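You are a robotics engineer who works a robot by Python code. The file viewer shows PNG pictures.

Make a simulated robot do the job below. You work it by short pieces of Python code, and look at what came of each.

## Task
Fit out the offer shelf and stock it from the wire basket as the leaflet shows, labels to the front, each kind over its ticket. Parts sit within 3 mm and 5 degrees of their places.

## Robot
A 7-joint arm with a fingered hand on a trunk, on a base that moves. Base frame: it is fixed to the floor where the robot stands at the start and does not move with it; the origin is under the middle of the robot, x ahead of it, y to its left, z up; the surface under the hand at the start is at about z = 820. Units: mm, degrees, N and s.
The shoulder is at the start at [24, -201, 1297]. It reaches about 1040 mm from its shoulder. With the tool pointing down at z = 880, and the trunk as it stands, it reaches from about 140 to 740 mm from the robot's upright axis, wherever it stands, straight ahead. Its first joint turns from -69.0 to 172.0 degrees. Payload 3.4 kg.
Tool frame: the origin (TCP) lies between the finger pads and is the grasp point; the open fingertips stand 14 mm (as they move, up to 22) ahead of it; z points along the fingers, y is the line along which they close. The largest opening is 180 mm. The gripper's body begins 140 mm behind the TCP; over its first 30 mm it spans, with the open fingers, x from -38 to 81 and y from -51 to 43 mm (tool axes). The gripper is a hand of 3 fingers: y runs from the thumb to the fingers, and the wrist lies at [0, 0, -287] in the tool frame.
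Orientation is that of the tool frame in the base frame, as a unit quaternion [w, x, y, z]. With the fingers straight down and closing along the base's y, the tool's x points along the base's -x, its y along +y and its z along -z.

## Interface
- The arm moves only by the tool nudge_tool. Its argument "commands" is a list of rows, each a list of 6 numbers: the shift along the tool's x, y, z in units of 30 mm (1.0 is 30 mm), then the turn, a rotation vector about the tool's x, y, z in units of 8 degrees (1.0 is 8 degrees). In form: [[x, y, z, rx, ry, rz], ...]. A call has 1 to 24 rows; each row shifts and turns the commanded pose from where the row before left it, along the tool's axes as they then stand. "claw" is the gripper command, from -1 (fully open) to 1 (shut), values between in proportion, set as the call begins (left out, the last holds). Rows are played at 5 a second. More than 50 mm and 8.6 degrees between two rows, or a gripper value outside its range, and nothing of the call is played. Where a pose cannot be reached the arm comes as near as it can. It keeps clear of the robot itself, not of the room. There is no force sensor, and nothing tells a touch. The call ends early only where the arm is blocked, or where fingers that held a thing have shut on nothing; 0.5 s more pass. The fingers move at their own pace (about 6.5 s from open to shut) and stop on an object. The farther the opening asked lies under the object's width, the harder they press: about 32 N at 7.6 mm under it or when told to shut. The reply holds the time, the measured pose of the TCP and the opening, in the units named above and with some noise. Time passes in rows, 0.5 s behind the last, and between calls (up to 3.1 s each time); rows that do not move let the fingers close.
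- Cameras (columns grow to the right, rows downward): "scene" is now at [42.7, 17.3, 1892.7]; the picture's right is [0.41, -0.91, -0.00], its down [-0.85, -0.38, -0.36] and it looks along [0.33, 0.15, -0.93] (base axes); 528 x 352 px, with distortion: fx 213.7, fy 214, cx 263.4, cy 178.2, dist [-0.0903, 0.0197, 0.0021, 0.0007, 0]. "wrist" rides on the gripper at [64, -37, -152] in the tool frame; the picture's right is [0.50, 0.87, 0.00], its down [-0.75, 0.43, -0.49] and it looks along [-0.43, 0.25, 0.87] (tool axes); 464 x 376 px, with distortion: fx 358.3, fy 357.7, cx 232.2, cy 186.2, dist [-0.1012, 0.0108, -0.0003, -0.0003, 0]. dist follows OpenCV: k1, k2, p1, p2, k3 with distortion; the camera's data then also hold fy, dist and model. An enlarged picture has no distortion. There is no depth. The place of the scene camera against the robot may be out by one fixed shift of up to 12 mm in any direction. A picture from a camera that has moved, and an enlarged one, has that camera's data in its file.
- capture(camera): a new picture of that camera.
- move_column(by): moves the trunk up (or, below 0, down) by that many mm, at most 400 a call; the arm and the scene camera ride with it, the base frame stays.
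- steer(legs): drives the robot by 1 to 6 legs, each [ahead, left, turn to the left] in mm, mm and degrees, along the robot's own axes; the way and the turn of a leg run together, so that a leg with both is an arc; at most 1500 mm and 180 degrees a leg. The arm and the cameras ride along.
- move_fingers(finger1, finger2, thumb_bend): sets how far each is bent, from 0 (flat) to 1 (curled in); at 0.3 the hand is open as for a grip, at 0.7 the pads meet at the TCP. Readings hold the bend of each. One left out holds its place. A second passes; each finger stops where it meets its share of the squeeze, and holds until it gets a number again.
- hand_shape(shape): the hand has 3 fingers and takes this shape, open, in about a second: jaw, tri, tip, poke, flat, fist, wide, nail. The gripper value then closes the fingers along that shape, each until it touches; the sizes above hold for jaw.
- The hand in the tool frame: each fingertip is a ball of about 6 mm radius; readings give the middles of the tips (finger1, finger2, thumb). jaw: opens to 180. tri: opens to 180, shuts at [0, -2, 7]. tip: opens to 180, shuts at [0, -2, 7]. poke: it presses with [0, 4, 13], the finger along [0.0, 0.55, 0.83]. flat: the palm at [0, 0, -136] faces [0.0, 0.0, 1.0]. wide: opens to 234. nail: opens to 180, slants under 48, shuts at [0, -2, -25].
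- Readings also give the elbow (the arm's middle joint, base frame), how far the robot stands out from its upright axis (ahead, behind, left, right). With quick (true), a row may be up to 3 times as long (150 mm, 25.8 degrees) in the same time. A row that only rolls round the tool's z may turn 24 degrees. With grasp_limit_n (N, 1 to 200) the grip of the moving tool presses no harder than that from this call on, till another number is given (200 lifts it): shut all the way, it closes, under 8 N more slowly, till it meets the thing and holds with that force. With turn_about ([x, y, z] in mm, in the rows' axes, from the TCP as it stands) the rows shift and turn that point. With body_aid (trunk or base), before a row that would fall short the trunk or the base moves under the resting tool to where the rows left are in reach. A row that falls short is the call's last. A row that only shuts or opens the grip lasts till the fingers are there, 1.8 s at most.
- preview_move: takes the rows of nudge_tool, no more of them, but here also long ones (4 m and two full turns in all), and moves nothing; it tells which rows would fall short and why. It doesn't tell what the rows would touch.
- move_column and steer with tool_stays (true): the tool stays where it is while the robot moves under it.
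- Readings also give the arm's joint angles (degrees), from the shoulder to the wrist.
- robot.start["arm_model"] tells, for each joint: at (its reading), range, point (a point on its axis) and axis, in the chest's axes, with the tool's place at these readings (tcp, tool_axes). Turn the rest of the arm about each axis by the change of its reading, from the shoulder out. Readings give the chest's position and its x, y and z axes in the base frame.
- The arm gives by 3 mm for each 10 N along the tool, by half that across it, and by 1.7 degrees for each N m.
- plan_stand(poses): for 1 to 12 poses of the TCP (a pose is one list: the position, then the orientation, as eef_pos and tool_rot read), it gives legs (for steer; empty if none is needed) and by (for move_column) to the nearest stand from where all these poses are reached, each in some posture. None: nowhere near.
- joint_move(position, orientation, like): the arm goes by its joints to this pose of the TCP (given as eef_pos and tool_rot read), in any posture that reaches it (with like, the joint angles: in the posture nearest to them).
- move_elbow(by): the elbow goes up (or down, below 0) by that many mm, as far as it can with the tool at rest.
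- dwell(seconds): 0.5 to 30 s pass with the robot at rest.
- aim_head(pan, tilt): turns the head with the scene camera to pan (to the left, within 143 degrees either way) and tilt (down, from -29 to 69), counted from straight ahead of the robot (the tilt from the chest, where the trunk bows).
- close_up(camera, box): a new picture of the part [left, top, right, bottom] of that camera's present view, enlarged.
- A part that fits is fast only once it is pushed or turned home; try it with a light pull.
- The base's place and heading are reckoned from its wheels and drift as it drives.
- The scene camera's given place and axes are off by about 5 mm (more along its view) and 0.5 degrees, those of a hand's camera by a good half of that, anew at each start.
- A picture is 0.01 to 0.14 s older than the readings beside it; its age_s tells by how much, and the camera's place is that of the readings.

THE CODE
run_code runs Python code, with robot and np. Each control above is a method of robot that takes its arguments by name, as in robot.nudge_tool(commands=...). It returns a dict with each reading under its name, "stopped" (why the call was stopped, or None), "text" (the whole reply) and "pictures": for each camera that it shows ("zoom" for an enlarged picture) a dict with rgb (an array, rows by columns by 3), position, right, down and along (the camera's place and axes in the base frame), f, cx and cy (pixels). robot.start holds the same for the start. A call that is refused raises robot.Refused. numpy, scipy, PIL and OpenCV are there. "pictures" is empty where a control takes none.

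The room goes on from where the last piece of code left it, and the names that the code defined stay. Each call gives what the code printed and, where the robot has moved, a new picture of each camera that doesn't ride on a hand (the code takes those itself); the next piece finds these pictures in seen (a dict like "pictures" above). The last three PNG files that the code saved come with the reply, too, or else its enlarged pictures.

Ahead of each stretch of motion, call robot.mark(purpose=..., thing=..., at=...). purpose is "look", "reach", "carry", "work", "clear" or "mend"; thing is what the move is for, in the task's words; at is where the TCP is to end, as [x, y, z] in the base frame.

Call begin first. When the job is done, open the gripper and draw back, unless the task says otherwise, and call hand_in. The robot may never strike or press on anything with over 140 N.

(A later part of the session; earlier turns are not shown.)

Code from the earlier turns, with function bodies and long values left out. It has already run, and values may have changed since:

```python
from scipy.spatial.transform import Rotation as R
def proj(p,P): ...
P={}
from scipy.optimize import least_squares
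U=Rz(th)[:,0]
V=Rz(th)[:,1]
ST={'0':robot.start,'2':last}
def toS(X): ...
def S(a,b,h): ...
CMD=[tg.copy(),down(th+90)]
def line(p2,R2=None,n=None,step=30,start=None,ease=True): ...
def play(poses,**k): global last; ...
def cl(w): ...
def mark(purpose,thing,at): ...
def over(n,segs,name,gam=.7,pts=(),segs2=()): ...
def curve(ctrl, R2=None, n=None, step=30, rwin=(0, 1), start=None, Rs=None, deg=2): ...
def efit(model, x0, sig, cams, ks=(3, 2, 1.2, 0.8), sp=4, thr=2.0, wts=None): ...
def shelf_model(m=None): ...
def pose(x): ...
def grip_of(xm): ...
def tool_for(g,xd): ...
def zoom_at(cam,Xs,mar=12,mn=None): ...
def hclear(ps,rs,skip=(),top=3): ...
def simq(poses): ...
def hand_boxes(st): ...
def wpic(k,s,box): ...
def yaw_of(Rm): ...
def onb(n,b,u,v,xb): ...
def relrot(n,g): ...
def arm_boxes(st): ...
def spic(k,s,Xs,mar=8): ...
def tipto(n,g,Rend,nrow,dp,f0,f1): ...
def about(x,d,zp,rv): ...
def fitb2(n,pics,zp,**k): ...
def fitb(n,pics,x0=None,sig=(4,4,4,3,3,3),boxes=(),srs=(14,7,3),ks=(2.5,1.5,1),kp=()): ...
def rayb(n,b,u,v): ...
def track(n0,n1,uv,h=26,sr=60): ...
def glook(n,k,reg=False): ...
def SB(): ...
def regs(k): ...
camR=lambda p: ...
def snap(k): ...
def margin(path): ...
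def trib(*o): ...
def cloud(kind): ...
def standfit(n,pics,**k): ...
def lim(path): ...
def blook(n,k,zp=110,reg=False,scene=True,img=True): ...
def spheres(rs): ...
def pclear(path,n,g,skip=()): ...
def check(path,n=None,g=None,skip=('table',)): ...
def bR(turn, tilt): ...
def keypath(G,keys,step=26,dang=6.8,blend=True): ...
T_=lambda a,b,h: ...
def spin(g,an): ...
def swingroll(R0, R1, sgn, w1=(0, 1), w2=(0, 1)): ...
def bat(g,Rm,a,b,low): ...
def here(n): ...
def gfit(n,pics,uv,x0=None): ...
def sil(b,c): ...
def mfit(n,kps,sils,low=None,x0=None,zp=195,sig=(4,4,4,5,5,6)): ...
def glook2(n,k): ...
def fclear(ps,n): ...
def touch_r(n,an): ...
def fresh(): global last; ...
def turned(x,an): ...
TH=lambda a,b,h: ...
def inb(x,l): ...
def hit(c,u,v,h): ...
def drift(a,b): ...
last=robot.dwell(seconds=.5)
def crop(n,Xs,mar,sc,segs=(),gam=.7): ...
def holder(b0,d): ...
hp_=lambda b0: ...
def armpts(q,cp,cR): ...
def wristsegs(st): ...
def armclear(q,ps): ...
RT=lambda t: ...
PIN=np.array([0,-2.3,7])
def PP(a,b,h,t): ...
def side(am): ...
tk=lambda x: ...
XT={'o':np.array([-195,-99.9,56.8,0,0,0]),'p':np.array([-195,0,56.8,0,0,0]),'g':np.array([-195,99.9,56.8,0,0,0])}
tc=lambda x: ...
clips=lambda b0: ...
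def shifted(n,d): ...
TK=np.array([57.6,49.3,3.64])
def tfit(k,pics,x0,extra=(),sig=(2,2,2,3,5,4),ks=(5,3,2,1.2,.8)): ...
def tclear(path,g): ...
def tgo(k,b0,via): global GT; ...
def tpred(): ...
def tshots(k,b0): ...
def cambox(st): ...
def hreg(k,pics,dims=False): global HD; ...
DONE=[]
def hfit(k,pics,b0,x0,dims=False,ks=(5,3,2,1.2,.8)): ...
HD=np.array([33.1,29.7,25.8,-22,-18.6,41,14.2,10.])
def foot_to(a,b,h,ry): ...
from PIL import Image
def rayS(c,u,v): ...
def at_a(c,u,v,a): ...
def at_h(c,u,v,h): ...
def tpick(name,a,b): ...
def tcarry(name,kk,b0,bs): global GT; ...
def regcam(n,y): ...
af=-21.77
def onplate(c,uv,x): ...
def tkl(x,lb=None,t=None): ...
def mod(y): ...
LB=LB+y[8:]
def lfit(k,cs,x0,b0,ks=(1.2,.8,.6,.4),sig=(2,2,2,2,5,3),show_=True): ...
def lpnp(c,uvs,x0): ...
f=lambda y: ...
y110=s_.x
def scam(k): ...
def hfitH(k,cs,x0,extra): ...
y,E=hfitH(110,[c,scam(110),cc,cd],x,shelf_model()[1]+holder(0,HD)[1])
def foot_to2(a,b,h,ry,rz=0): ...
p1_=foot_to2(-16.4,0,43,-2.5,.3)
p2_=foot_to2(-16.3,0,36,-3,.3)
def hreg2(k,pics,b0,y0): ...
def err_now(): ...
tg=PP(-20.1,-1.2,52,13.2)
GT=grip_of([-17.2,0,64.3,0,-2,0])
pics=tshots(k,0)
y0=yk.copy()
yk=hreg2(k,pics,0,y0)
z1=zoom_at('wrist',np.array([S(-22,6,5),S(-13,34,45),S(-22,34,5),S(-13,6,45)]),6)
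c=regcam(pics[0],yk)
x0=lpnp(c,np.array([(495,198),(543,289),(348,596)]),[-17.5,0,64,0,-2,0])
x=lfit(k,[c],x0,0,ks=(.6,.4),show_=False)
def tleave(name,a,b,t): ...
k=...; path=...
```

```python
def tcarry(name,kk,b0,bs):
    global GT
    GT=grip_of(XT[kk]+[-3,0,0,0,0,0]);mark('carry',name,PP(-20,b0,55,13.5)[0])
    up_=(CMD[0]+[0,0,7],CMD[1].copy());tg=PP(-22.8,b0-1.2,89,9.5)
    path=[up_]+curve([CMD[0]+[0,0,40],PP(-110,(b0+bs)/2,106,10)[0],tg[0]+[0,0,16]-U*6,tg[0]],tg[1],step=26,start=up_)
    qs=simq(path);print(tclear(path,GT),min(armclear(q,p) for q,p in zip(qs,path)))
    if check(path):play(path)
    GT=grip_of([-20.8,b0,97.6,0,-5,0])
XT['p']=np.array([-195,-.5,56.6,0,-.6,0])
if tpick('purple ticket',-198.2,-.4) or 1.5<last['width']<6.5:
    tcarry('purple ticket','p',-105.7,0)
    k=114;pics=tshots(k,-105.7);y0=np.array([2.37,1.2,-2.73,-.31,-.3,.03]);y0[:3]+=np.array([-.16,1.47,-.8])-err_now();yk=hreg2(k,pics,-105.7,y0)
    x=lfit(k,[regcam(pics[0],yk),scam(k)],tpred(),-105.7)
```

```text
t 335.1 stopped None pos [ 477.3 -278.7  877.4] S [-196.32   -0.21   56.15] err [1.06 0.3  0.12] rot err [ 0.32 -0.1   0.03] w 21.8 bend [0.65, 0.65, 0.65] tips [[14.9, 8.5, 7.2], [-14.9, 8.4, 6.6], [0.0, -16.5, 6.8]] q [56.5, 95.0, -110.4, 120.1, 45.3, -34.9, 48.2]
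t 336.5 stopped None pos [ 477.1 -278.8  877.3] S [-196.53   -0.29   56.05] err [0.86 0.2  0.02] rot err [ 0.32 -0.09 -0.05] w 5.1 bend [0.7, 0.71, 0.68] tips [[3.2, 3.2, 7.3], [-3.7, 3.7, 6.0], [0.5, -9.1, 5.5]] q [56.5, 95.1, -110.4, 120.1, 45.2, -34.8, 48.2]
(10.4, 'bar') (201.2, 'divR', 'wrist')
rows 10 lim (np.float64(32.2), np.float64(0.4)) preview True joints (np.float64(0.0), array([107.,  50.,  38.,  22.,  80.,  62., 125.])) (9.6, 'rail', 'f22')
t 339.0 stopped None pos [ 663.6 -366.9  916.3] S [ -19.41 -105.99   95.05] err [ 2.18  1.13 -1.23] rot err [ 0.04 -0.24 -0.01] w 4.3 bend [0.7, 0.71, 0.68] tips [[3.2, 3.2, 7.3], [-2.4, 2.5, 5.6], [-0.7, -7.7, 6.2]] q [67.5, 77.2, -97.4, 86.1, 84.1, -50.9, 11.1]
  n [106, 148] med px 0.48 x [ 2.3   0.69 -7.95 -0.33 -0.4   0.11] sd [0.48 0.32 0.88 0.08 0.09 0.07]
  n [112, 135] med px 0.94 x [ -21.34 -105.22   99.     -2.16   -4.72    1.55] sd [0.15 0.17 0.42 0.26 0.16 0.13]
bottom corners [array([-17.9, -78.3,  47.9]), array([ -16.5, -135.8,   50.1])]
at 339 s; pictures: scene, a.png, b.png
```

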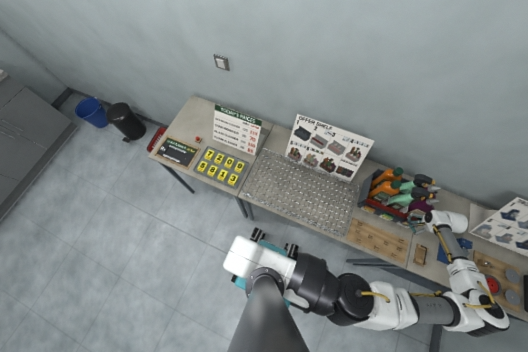

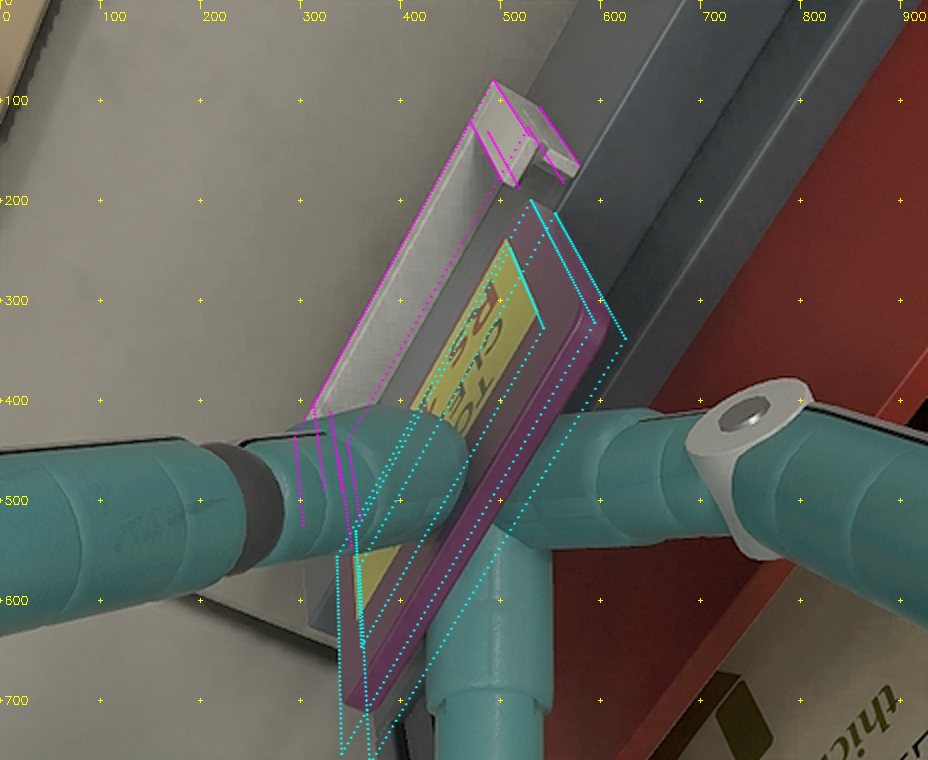

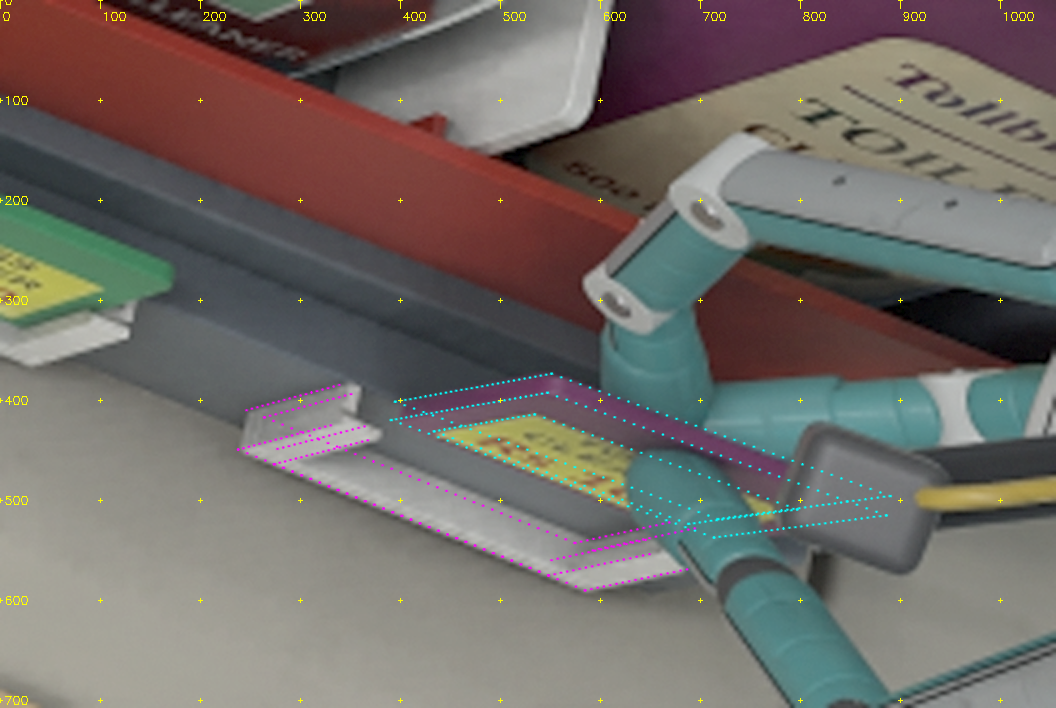

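```python
for nm,(b1,b2) in dict(c=(-72,-86),d=(-125,-140)).items():
    P[f'w114{nm}']=zoom_at('wrist',np.array([S(-22,b1,20),S(-13,b2,50),S(-22,b2,20),S(-13,b1,50)]),10);P[f'w114{nm}']['occ']=hand_boxes(ST['114'])
for nm,f in zip('cda',('a.png','b.png','c.png')):over(f'w114{nm}',[],f)
```

```text
at 339 s; pictures: a.png, b.png, c.png
```

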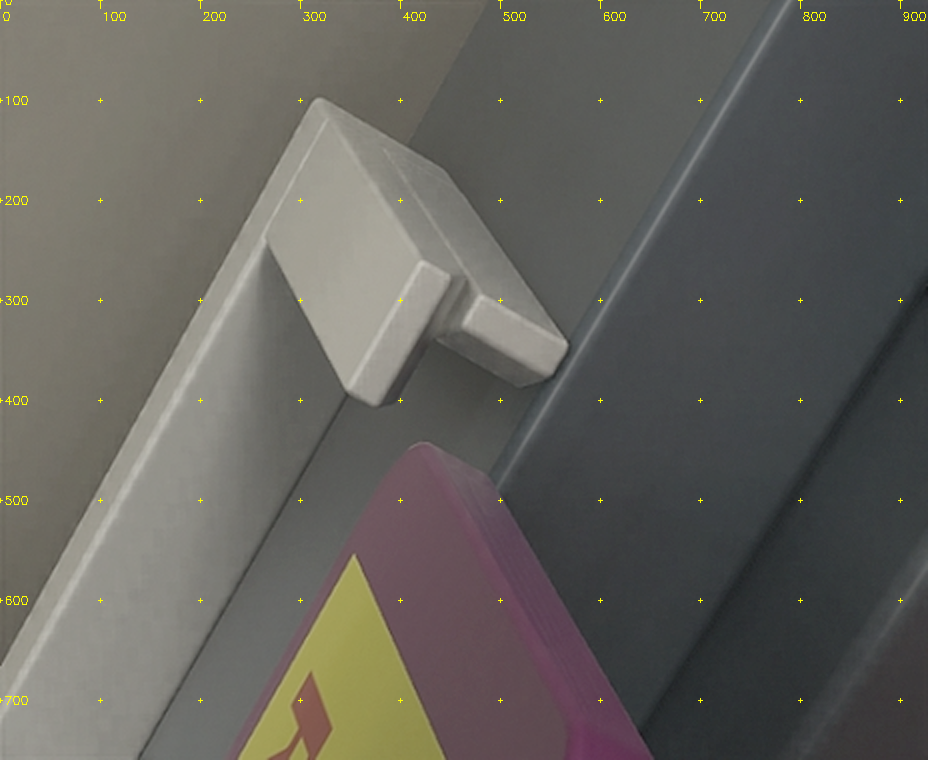

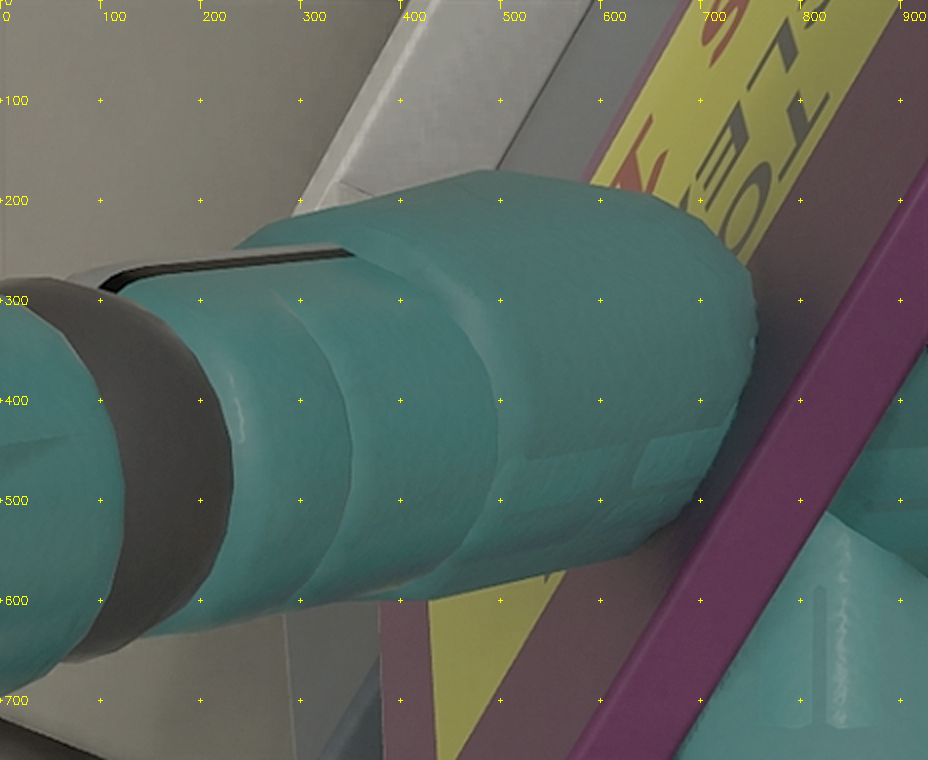

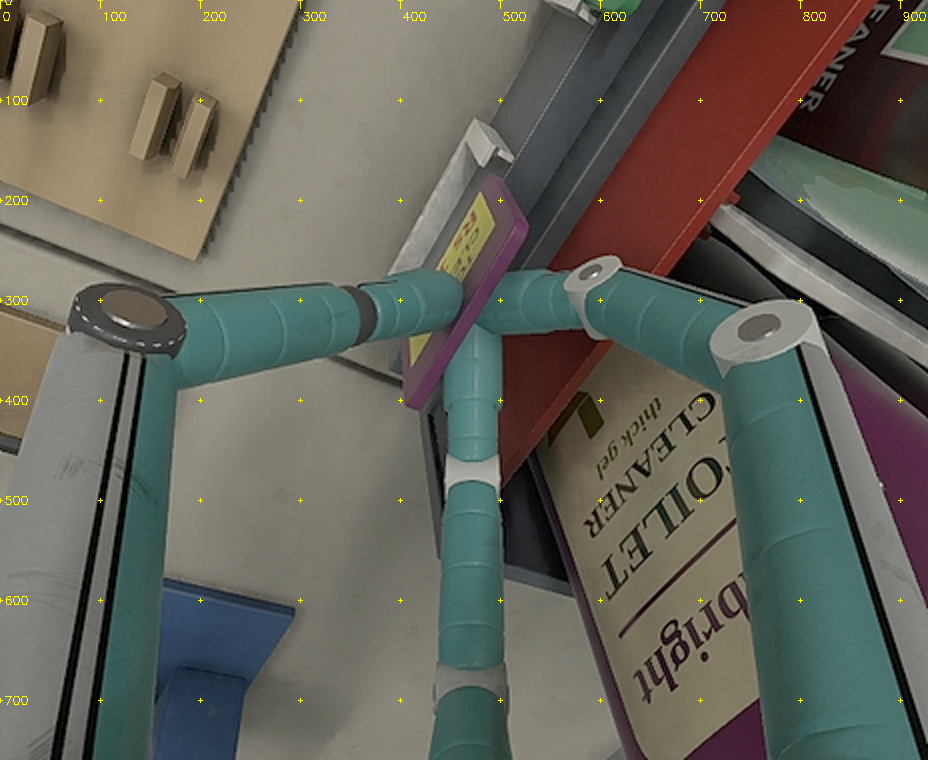

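```python
b0=-105.7
obs=[('c',(af,32.95,9.4),(317,95)),('c',(af,32.95,14.1),(329,117)),('c',(af,26.05,14.1),(266,240)),('c',(af,32.95,41.2),(421,259)),('c',(af,26.05,41.2),(345,391)),('c',(-13.5,32.95,41.2),(571,345)),('d',(af,-26.05,14.1),(338,181))]
f=lambda y:np.r_[np.concatenate([proj(regcam('w114'+n,y),S(X[0],X[1]+b0,X[2]))[0]-uv for n,X,uv in obs])/2,(y[2:]-[-2.3,-.3,-.28,.03])/[.8,.15,.15,.15]]
s_=least_squares(f,np.zeros(6));y114=s_.x;print(y114,(2*s_.fun[:-4]).round(0).reshape(-1,2).tolist())
c=regcam('w114b',y114);cc=regcam('w114c',y114);cd=regcam('w114d',y114)
x0=lpnp(c,np.array([(506,239),(537,311),(357,621)]),[-21,b0,98,0,-6,0]);print(x0)
xw=lfit(114,[c,cc],x0,b0,ks=(.6,.4),show_=False);x=lfit(114,[c,scam(114),cc],x0,b0,ks=(.8,.6,.4))
for h in (45,47,49):print(h,[at_h(cc,*uv,h) for uv in[(226,757),(392,468)]],[at_h(cd,*uv,h) for uv in[(580,180),(683,0)]])
```

```text
[ 1.55  1.3  -1.35 -0.22 -0.17 -0.16] [[0.0, -0.0], [2.0, -0.0], [-1.0, -3.0], [1.0, 2.0], [2.0, 1.0], [-2.0, -0.0], [-2.0, 1.0]]
[ -22.46 -105.     98.76   -2.11   -4.86    0.52]
  n [147, 90] med px 0.44 x [ -21.04 -105.71   95.11   -2.21   -4.32   -0.06] sd [0.16 0.11 0.45 0.08 0.09 0.12]
bottom corners [array([-17.2, -78.9,  44. ]), array([ -17.3, -136.4,   46.2])]
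  n [153, 124, 82] med px 0.91 x [ -21.55 -105.36   96.81   -2.24   -4.43    0.3 ] sd [0.11 0.08 0.3  0.1  0.09 0.1 ]
bottom corners [array([-17.8, -78.5,  45.7]), array([ -17.6, -136.1,   47.9])]
45 [array([-19.07, -96.92,  45.  ]), array([-19.17, -81.02,  45.  ])] [array([ -18.71, -113.99,   45.  ]), array([ -18.8 , -103.04,   45.  ])]
47 [array([-19.71, -96.37,  47.  ]), array([-19.8 , -80.64,  47.  ])] [array([ -19.35, -113.26,   47.  ]), array([ -19.44, -102.43,   47.  ])]
49 [array([-20.34, -95.82,  49.  ]), array([-20.44, -80.25,  49.  ])] [array([ -19.99, -112.53,   49.  ]), array([ -20.08, -101.81,   49.  ])]
at 339 s; pictures: a.png, b.png
```

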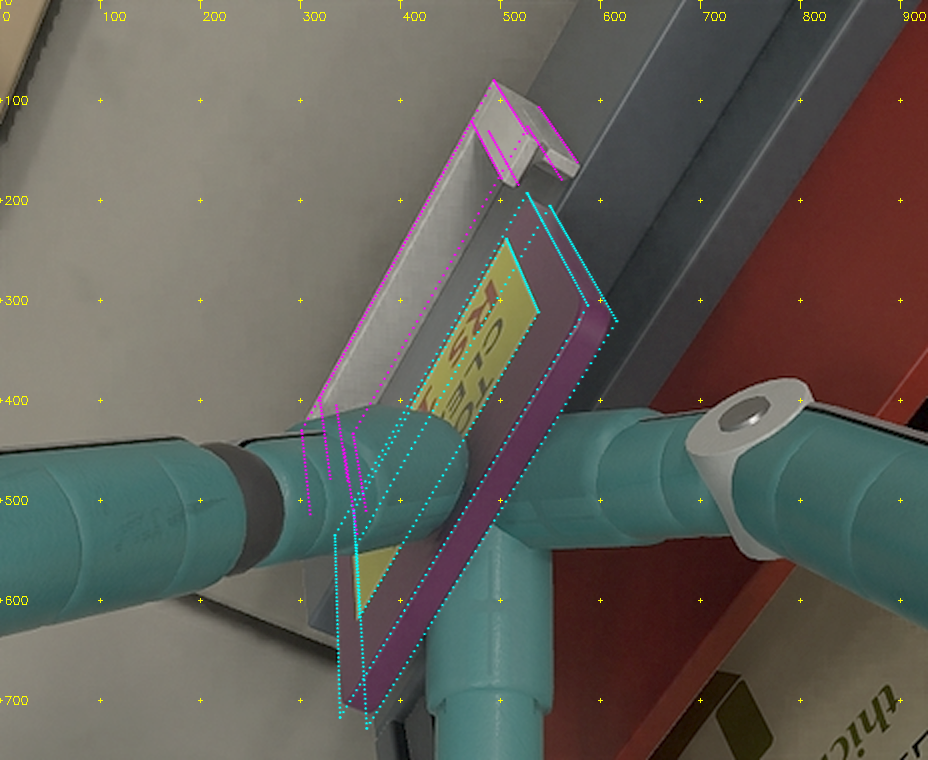

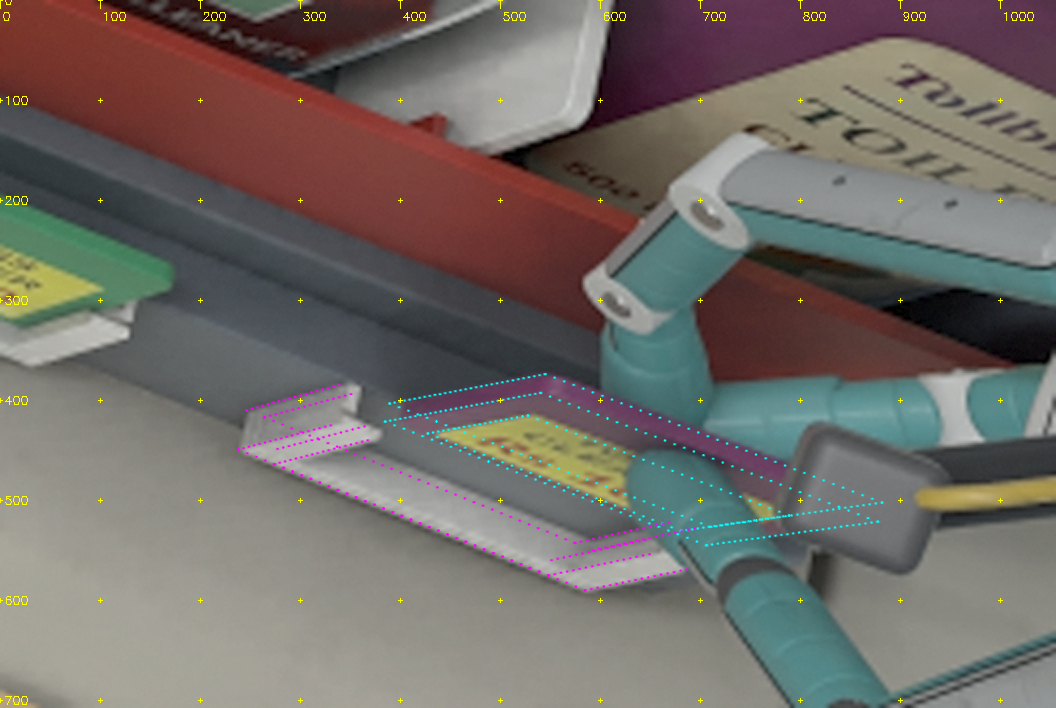

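```python
x=lfit(114,[c,scam(114),cc],np.array([-22.1,-105.0,98.5,-2.2,-4.5,.45]),b0,ks=(.6,.4),sig=(2,2,.05,2,5,3),show_=False)
XT['p']=x;GT=grip_of(x)
p1_=foot_to2(-16.6,b0,45,-5,.2);p2_=foot_to2(-16.4,b0,36.5,-5,.2)
path=line(*p1_,n=2)+line(*p2_,n=3,start=p1_)
print([toS(p[0]+p[1]@PIN).round(1) for p in path],hclear((p2_[0]+2.8*U,p2_[1]),None))
if check(path):play(path)
k=115;pics=tshots(k,b0)
for nm,(b1,b2) in dict(c=(-72,-86),d=(-125,-140)).items():
    P[f'w{k}{nm}']=zoom_at('wrist',np.array([S(-22,b1,20),S(-13,b2,50),S(-22,b2,20),S(-13,b1,50)]),10)
over('w115b',[],'a.png');over(scam(k),tkl(tpred())[0],'b.png',segs2=holder(b0,HD)[0]);Image.fromarray(np.hstack([P['w115c']['rgb'],P['w115d']['rgb']])).save('c.png')
```

```text
n [150, 142, 82] med px 0.92 x [ -21.95 -105.09   98.49   -2.6    -5.      0.42] sd [0.1  0.08 0.05 0.12 0.14 0.12]
bottom corners [array([-17.7, -78.6,  47.2]), array([ -17.4, -136.1,   49.8])]
[array([ -22.3, -107. ,   87.2]), array([ -21.8, -107.1,   85.4]), array([ -21.8, -107.1,   82.9]), array([ -21.7, -107.1,   79.5]), array([ -21.6, -107.1,   76.9])] [(2.8, 'rail', 'f11'), (9.3, 'wallR', 'f21'), (16.2, 'divR', 'f11')]
rows 5 lim (np.float64(3.5), np.float64(1.3)) preview True joints (np.float64(0.0), array([103.,  71.,  50.,  61.,  74.,  64., 164.])) (5.5, 'rail', 'f11')
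t 340.5 stopped None pos [ 664.8 -369.4  904. ] S [ -18.46 -108.59   82.75] err [ 2.15 -0.97 -1.47] rot err [0.17 0.27 0.17] w 4.3 bend [0.7, 0.71, 0.68] tips [[3.2, 3.2, 7.3], [-2.4, 2.5, 5.6], [-0.7, -7.7, 6.2]] q [66.3, 75.5, -96.6, 81.6, 89.8, -50.2, 5.9]
at 340 s; pictures: scene, a.png, b.png, c.png
```

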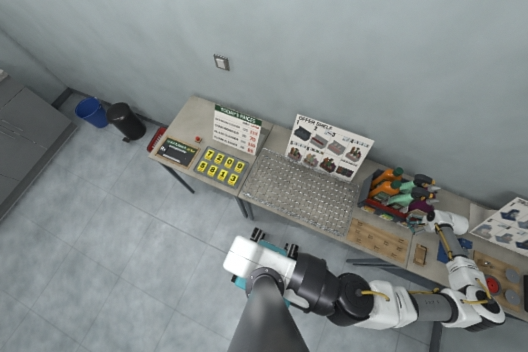

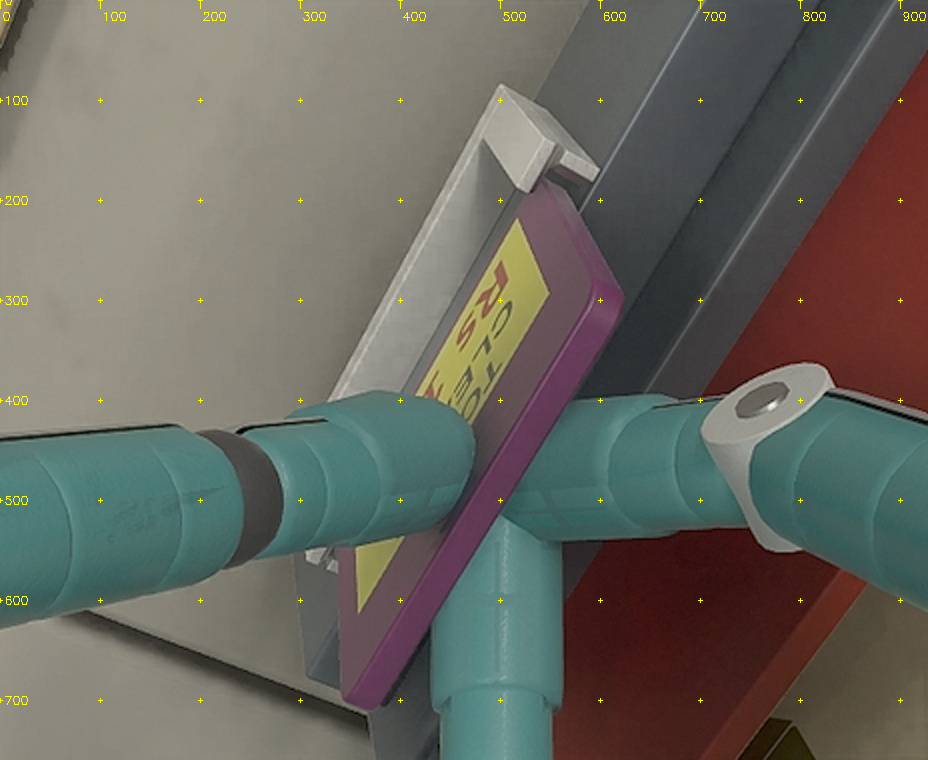

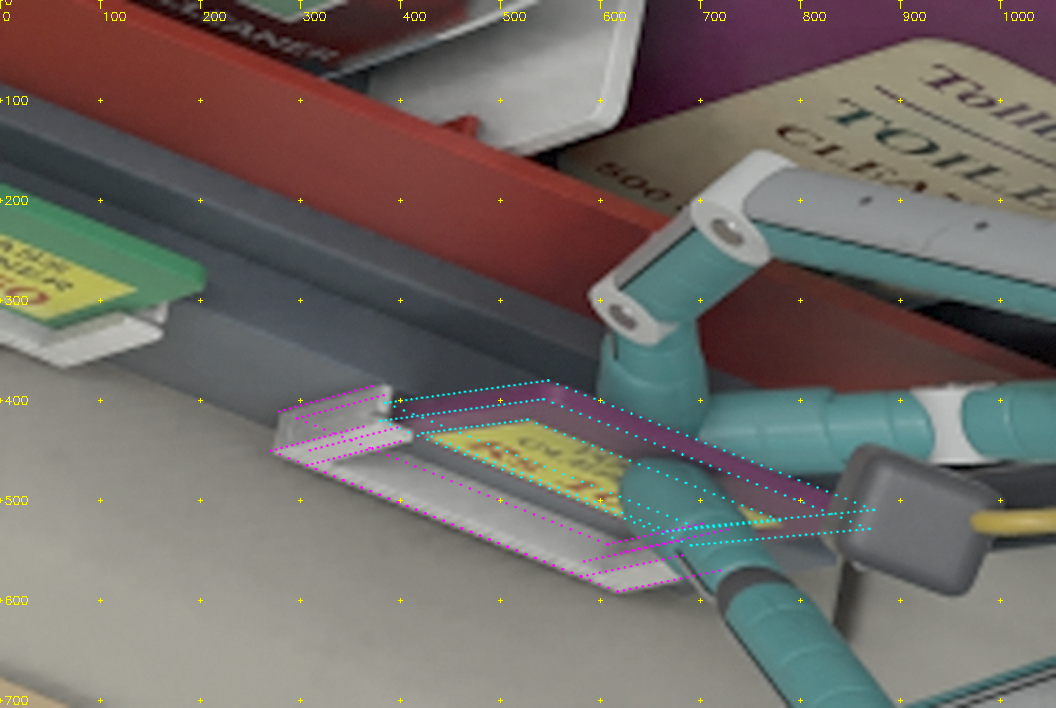

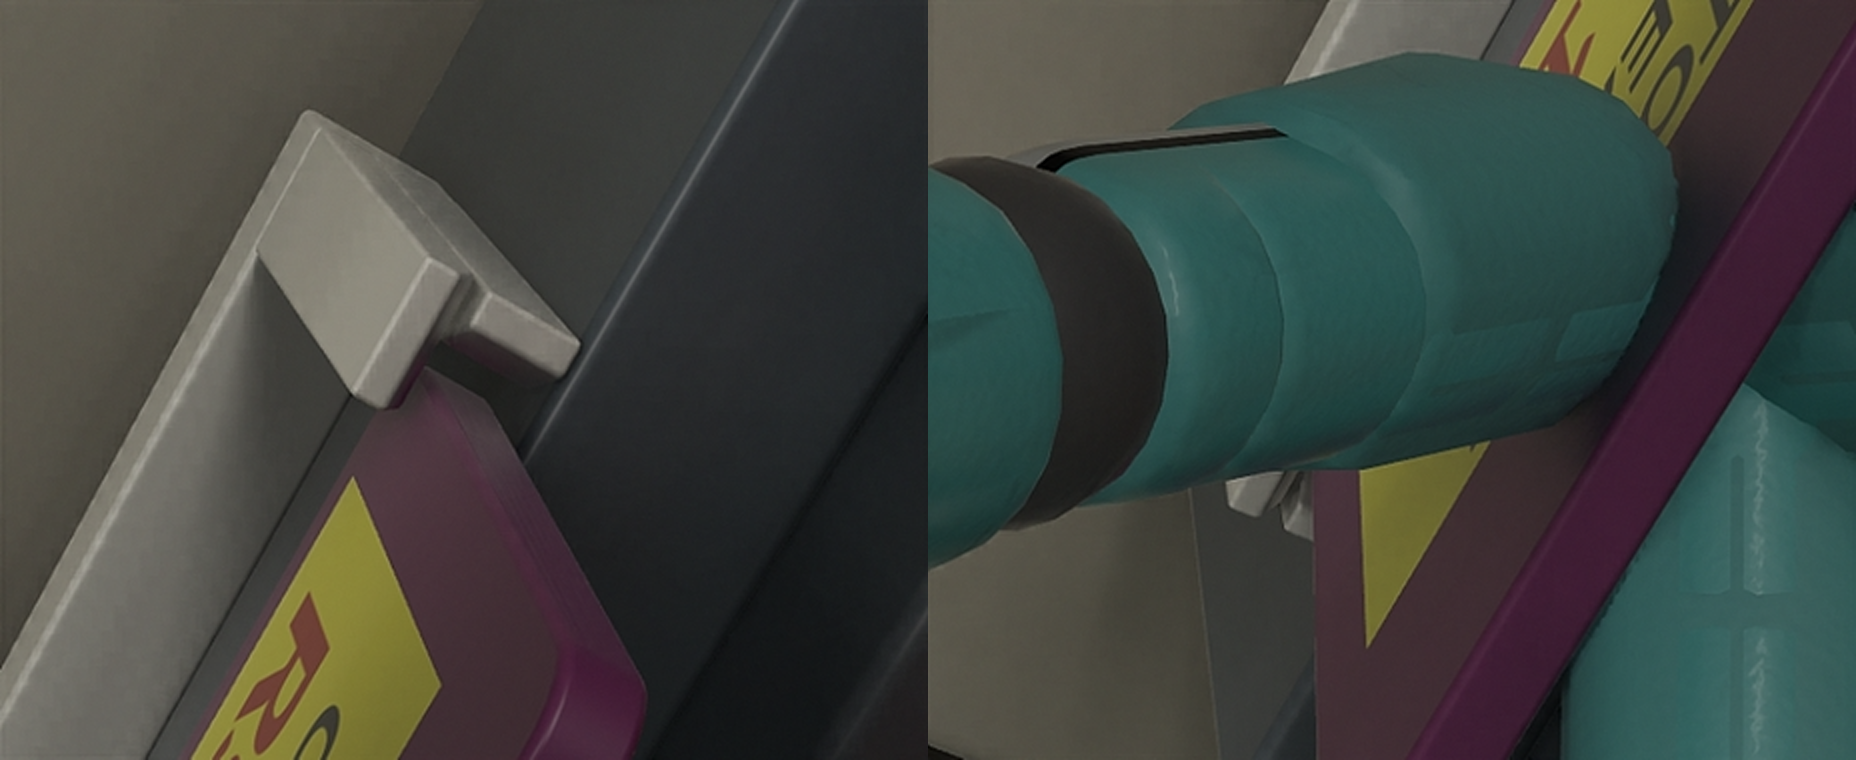

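```python
Rn=R.from_rotvec(-np.radians(4)*V).as_matrix()@CMD[1];PQ=lambda a,b,h,Rm:(S(a,b,h)-Rm@PIN,Rm)
print(np.degrees(np.arcsin(Rn[:,2]@U)))
tg=PQ(-19.6,-106.9,51.3,Rn);print(hclear((tg[0]+3.2*U,tg[1]),None),hclear((tg[0]+2.4*U+[0,0,3],tg[1]),[13.5]*3));mark('work','purple ticket',tg[0])
path=curve([PQ(-20.4,-107,66,Rn)[0],tg[0]],tg[1],n=7)
if check(path):play(path)
k=116;GT=grip_of([-17.2,b0,64.3,0,-2,0]);pics=tshots(k,b0)
over('w116b',[],'a.png');over(scam(k),tkl(tpred())[0],'b.png',segs2=holder(b0,HD)[0])
z1=zoom_at('wrist',np.array([S(-22,b0+6,5),S(-13,b0+34,45),S(-22,b0+34,5),S(-13,b0+6,45)]),6);Image.fromarray(z1['rgb']).save('c.png')
```

```text
13.488731230003244
[(2.0, 'wallR', 'f21'), (2.2, 'rail', 'f11'), (2.3, 'base', 'f12')] [(-2.1, 'wallR', 'f21'), (0.1, 'rail', 'f21'), (0.4, 'base', 'f22')]
rows 7 lim (np.float64(4.6), np.float64(0.9)) preview True joints (np.float64(0.0), array([105.,  72.,  51.,  63.,  74.,  65., 166.])) (4.2, 'wallR', 'f21')
t 342.2 stopped None pos [ 665.4 -368.3  882.8] S [ -17.76 -107.56   61.55] err [ 1.27 -0.2   2.91] rot err [0.12 0.18 0.26] w 5.0 bend [0.7, 0.71, 0.68] tips [[3.2, 3.2, 7.3], [-2.4, 2.5, 5.6], [-0.7, -7.7, 6.2]] q [62.7, 75.8, -97.0, 81.9, 88.7, -42.3, 6.3]
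at 342 s; pictures: scene, a.png, b.png, c.png
```

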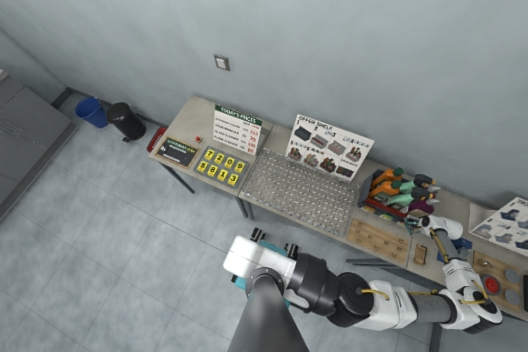

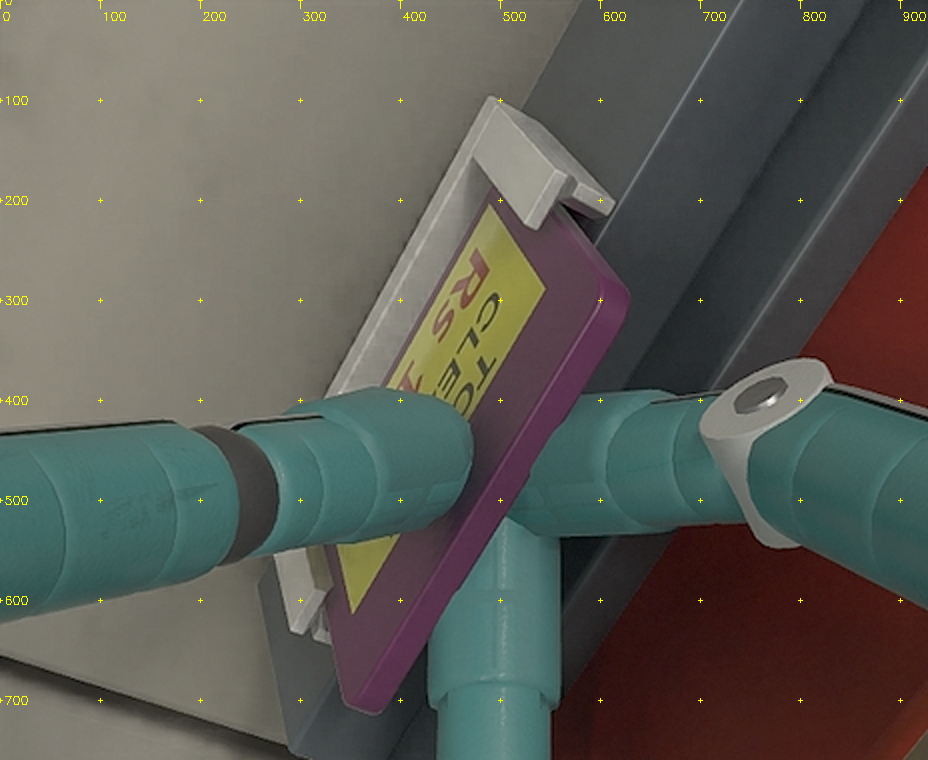

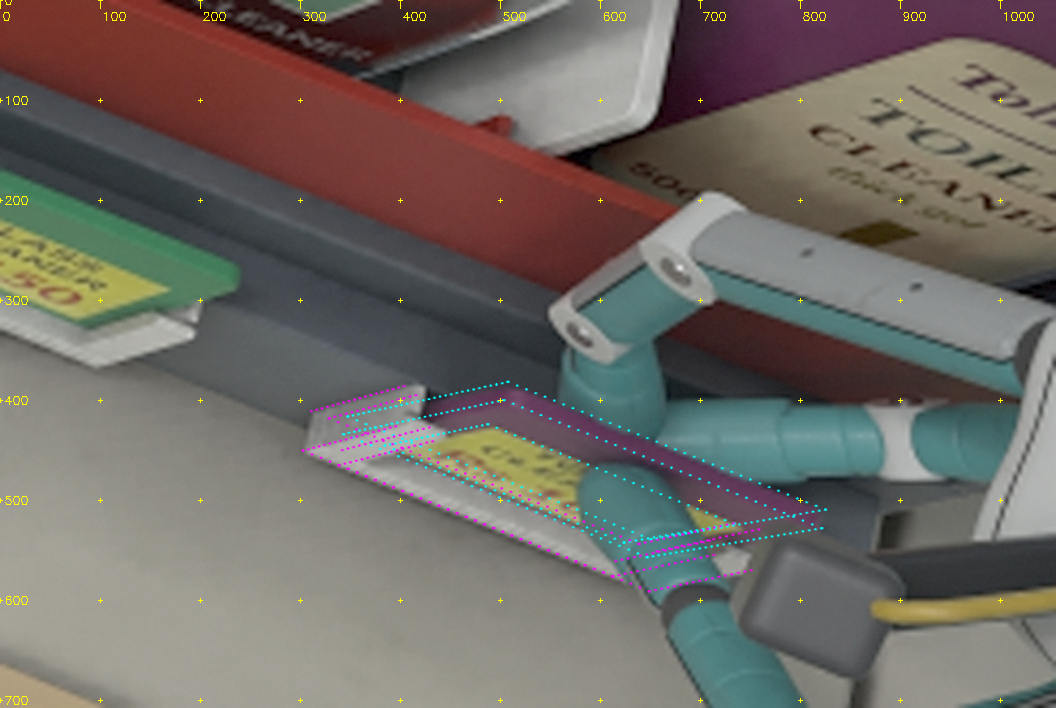

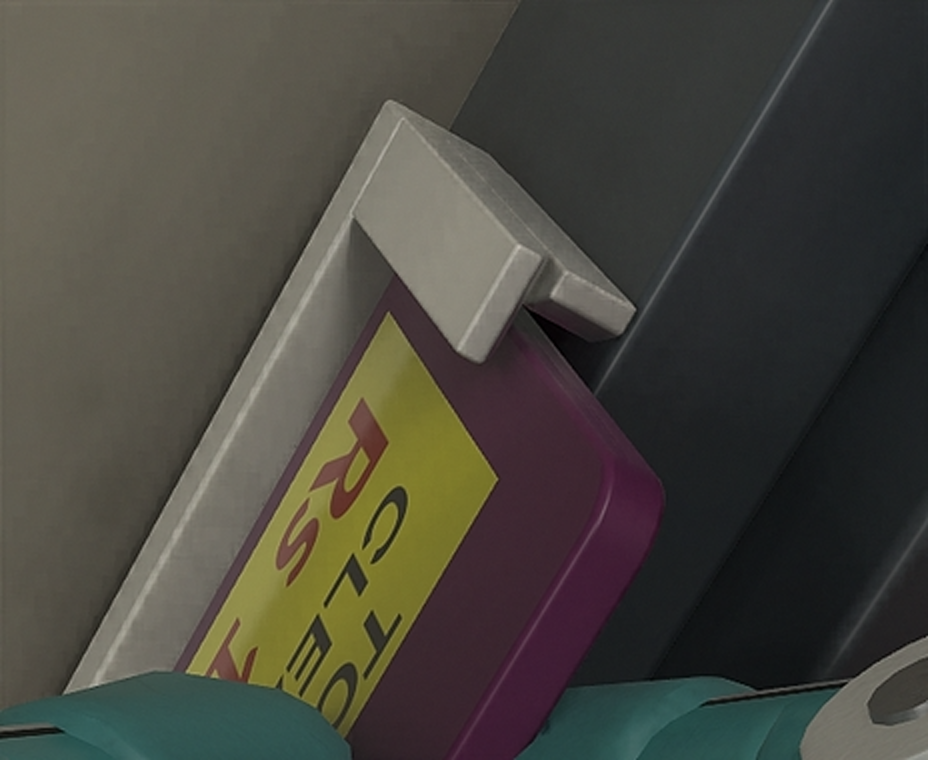

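```python
rel=PP(-20.4,-105.6,55,15);up_=PP(-20.3,-104.5,77,14.5);end=PP(-190,-70,190,14)
print(hclear((rel[0]+2.6*U,rel[1]),[13.5]*3),hclear(end,[96]*3))
mark('clear','purple ticket',end[0])
play(line(*rel,n=3),claw=cl(14))
if last['width']>9:
    play(line(*up_,n=2));XT['p']=np.array([-16,b0,64.3,0,0,0.]);DONE.append('p')
    path=curve([PP(-24,-104,98,14.5)[0],PP(-100,-90,140,14)[0],end[0]],end[1],step=30)
    print([hclear(p,[14+5*(i+1)]*3,top=1)[0] for i,p in enumerate(path)])
    if check(path):
        play(path[:2]);play(path[2:]+[path[-1]]*2,claw=-1)
k=117;snap(k)
for kk,f in zip('ogp',('a.png','b.png','c.png')):
    bb=XT[kk][1];spic(k,kk,np.r_[tc(XT[kk]),hp_(bb)],4);over(shifted(f's{k}{kk}',[.6,.12,-.5]),tkl([-16,bb,64.3,0,0,0])[0],f)
```

```text
[(1.6, 'rail', 'f11'), (2.0, 'base', 'f12'), (2.8, 'wallR', 'f21')] [(157.7, 'wallR', 'f22'), (162.5, 'table', 'th2'), (164.0, 'divL', 'f12')]
t 343.2 stopped None pos [ 663.3 -366.3  881.9] S [ -19.65 -105.36   60.65] err [ 0.31  0.27 -1.71] rot err [ 0.12 -0.05  0.36] w 13.7 bend [0.67, 0.67, 0.67] tips [[12.4, 7.9, 6.3], [-11.6, 6.5, 7.5], [0.2, -13.8, 8.0]] q [62.0, 77.4, -98.0, 86.1, 81.3, -39.6, 13.0]
t 344.0 stopped None pos [ 665.4 -365.2  902.5] S [ -17.46 -104.47   81.25] err [ 2.36  0.26 -3.1 ] rot err [ 0.16 -0.05  0.28] w 13.6 bend [0.67, 0.67, 0.67] tips [[10.9, 6.6, 6.1], [-11.6, 6.5, 7.5], [0.2, -13.8, 8.0]] q [63.5, 78.9, -96.7, 88.3, 80.9, -43.0, 13.4]
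[(13.3, 'rail', 'f22'), (32.1, 'divR', 'f12'), (57.8, 'divR', 'f12'), (84.8, 'divR', 'f12'), (113.0, 'divR', 'f12'), (139.9, 'divR', 'f12'), (160.5, 'table', 'th2'), (167.7, 'table', 'th2')]
rows 8 lim (np.float64(32.4), np.float64(0.1)) preview True joints (np.float64(0.0), array([106.,  38.,  51.,  20.,  83.,  67., 152.])) (15.6, 'rail', 'f12')
t 345.0 stopped None pos [ 640.  -363.1  935.8] S [-42.54 -99.93 114.55] err [ 3.21  0.28 -2.08] rot err [ 0.08 -0.05  0.27] w 13.6 bend [0.67, 0.67, 0.67] tips [[10.9, 6.6, 6.1], [-11.6, 6.5, 7.5], [0.2, -13.8, 8.0]] q [64.4, 84.7, -95.3, 96.2, 78.8, -45.6, 15.6]
t 347.7 stopped None pos [ 493.5 -347.5 1016.9] S [-186.84  -70.25  195.65] err [ 2.63  0.   -1.7 ] rot err [ 0.36 -0.05  0.22] w 179.2 bend [0.3, 0.3, 0.3] tips [[83.4, 47.9, 7.0], [-84.4, 47.7, 6.7], [-0.3, -97.7, 7.0]] q [66.1, 109.3, -95.1, 124.0, 75.2, -49.4, 19.1]
at 348 s; pictures: scene, a.png, b.png, c.png
```

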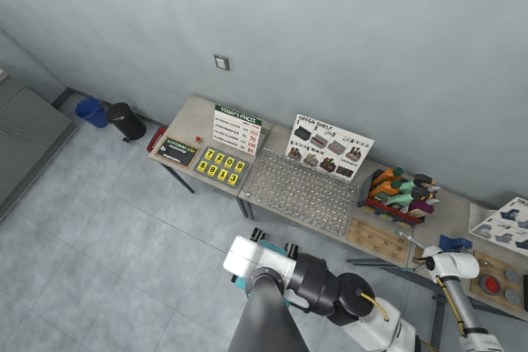

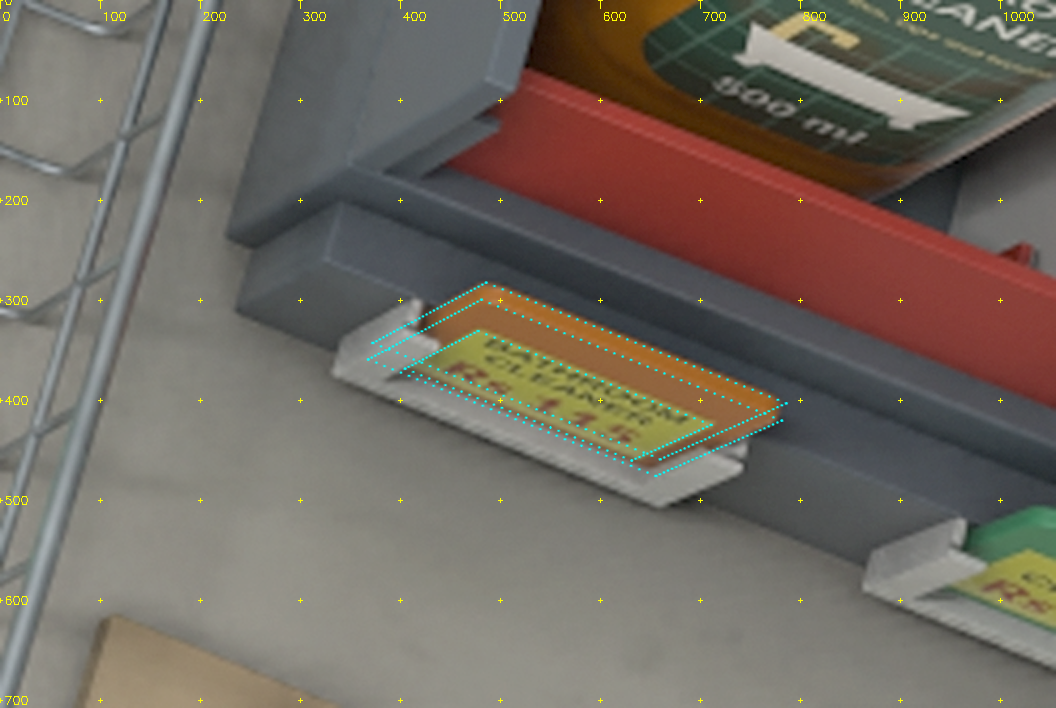

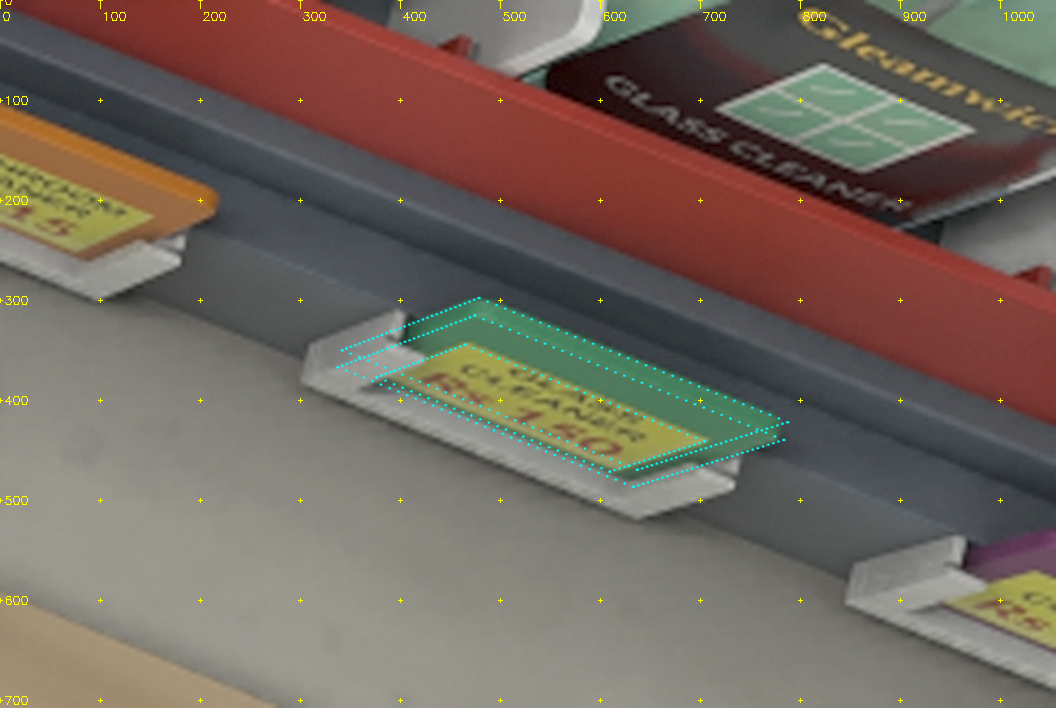

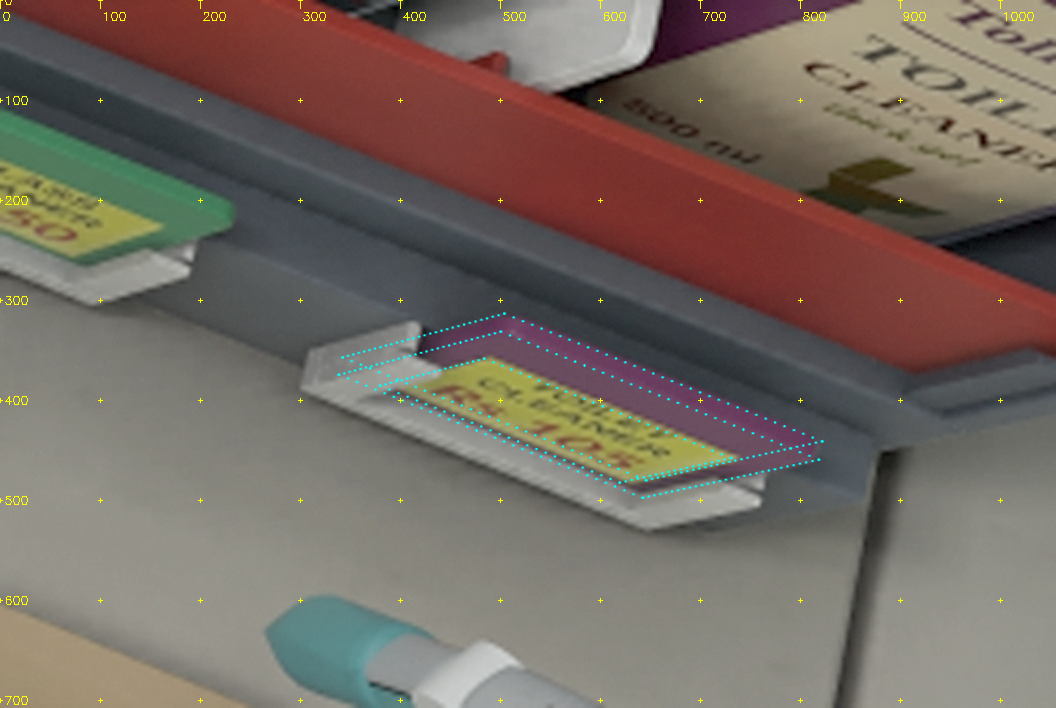

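```python
z=robot.close_up(camera='scene',box=[345,158,447,234])['pictures']['zoom'];Image.fromarray(z['rgb']).resize((z['rgb'].shape[1]*2,z['rgb'].shape[0]*2),Image.LANCZOS).save('a.png')
z=robot.close_up(camera='scene',box=[280,110,380,186])['pictures']['zoom'];Image.fromarray(z['rgb']).resize((z['rgb'].shape[1]*2,z['rgb'].shape[0]*2),Image.LANCZOS).save('b.png')
wpic(117,'a',[0,0,463,375]);over('w117a',[],'c.png')
```

```text
at 348 s; pictures: a.png, b.png, c.png
```

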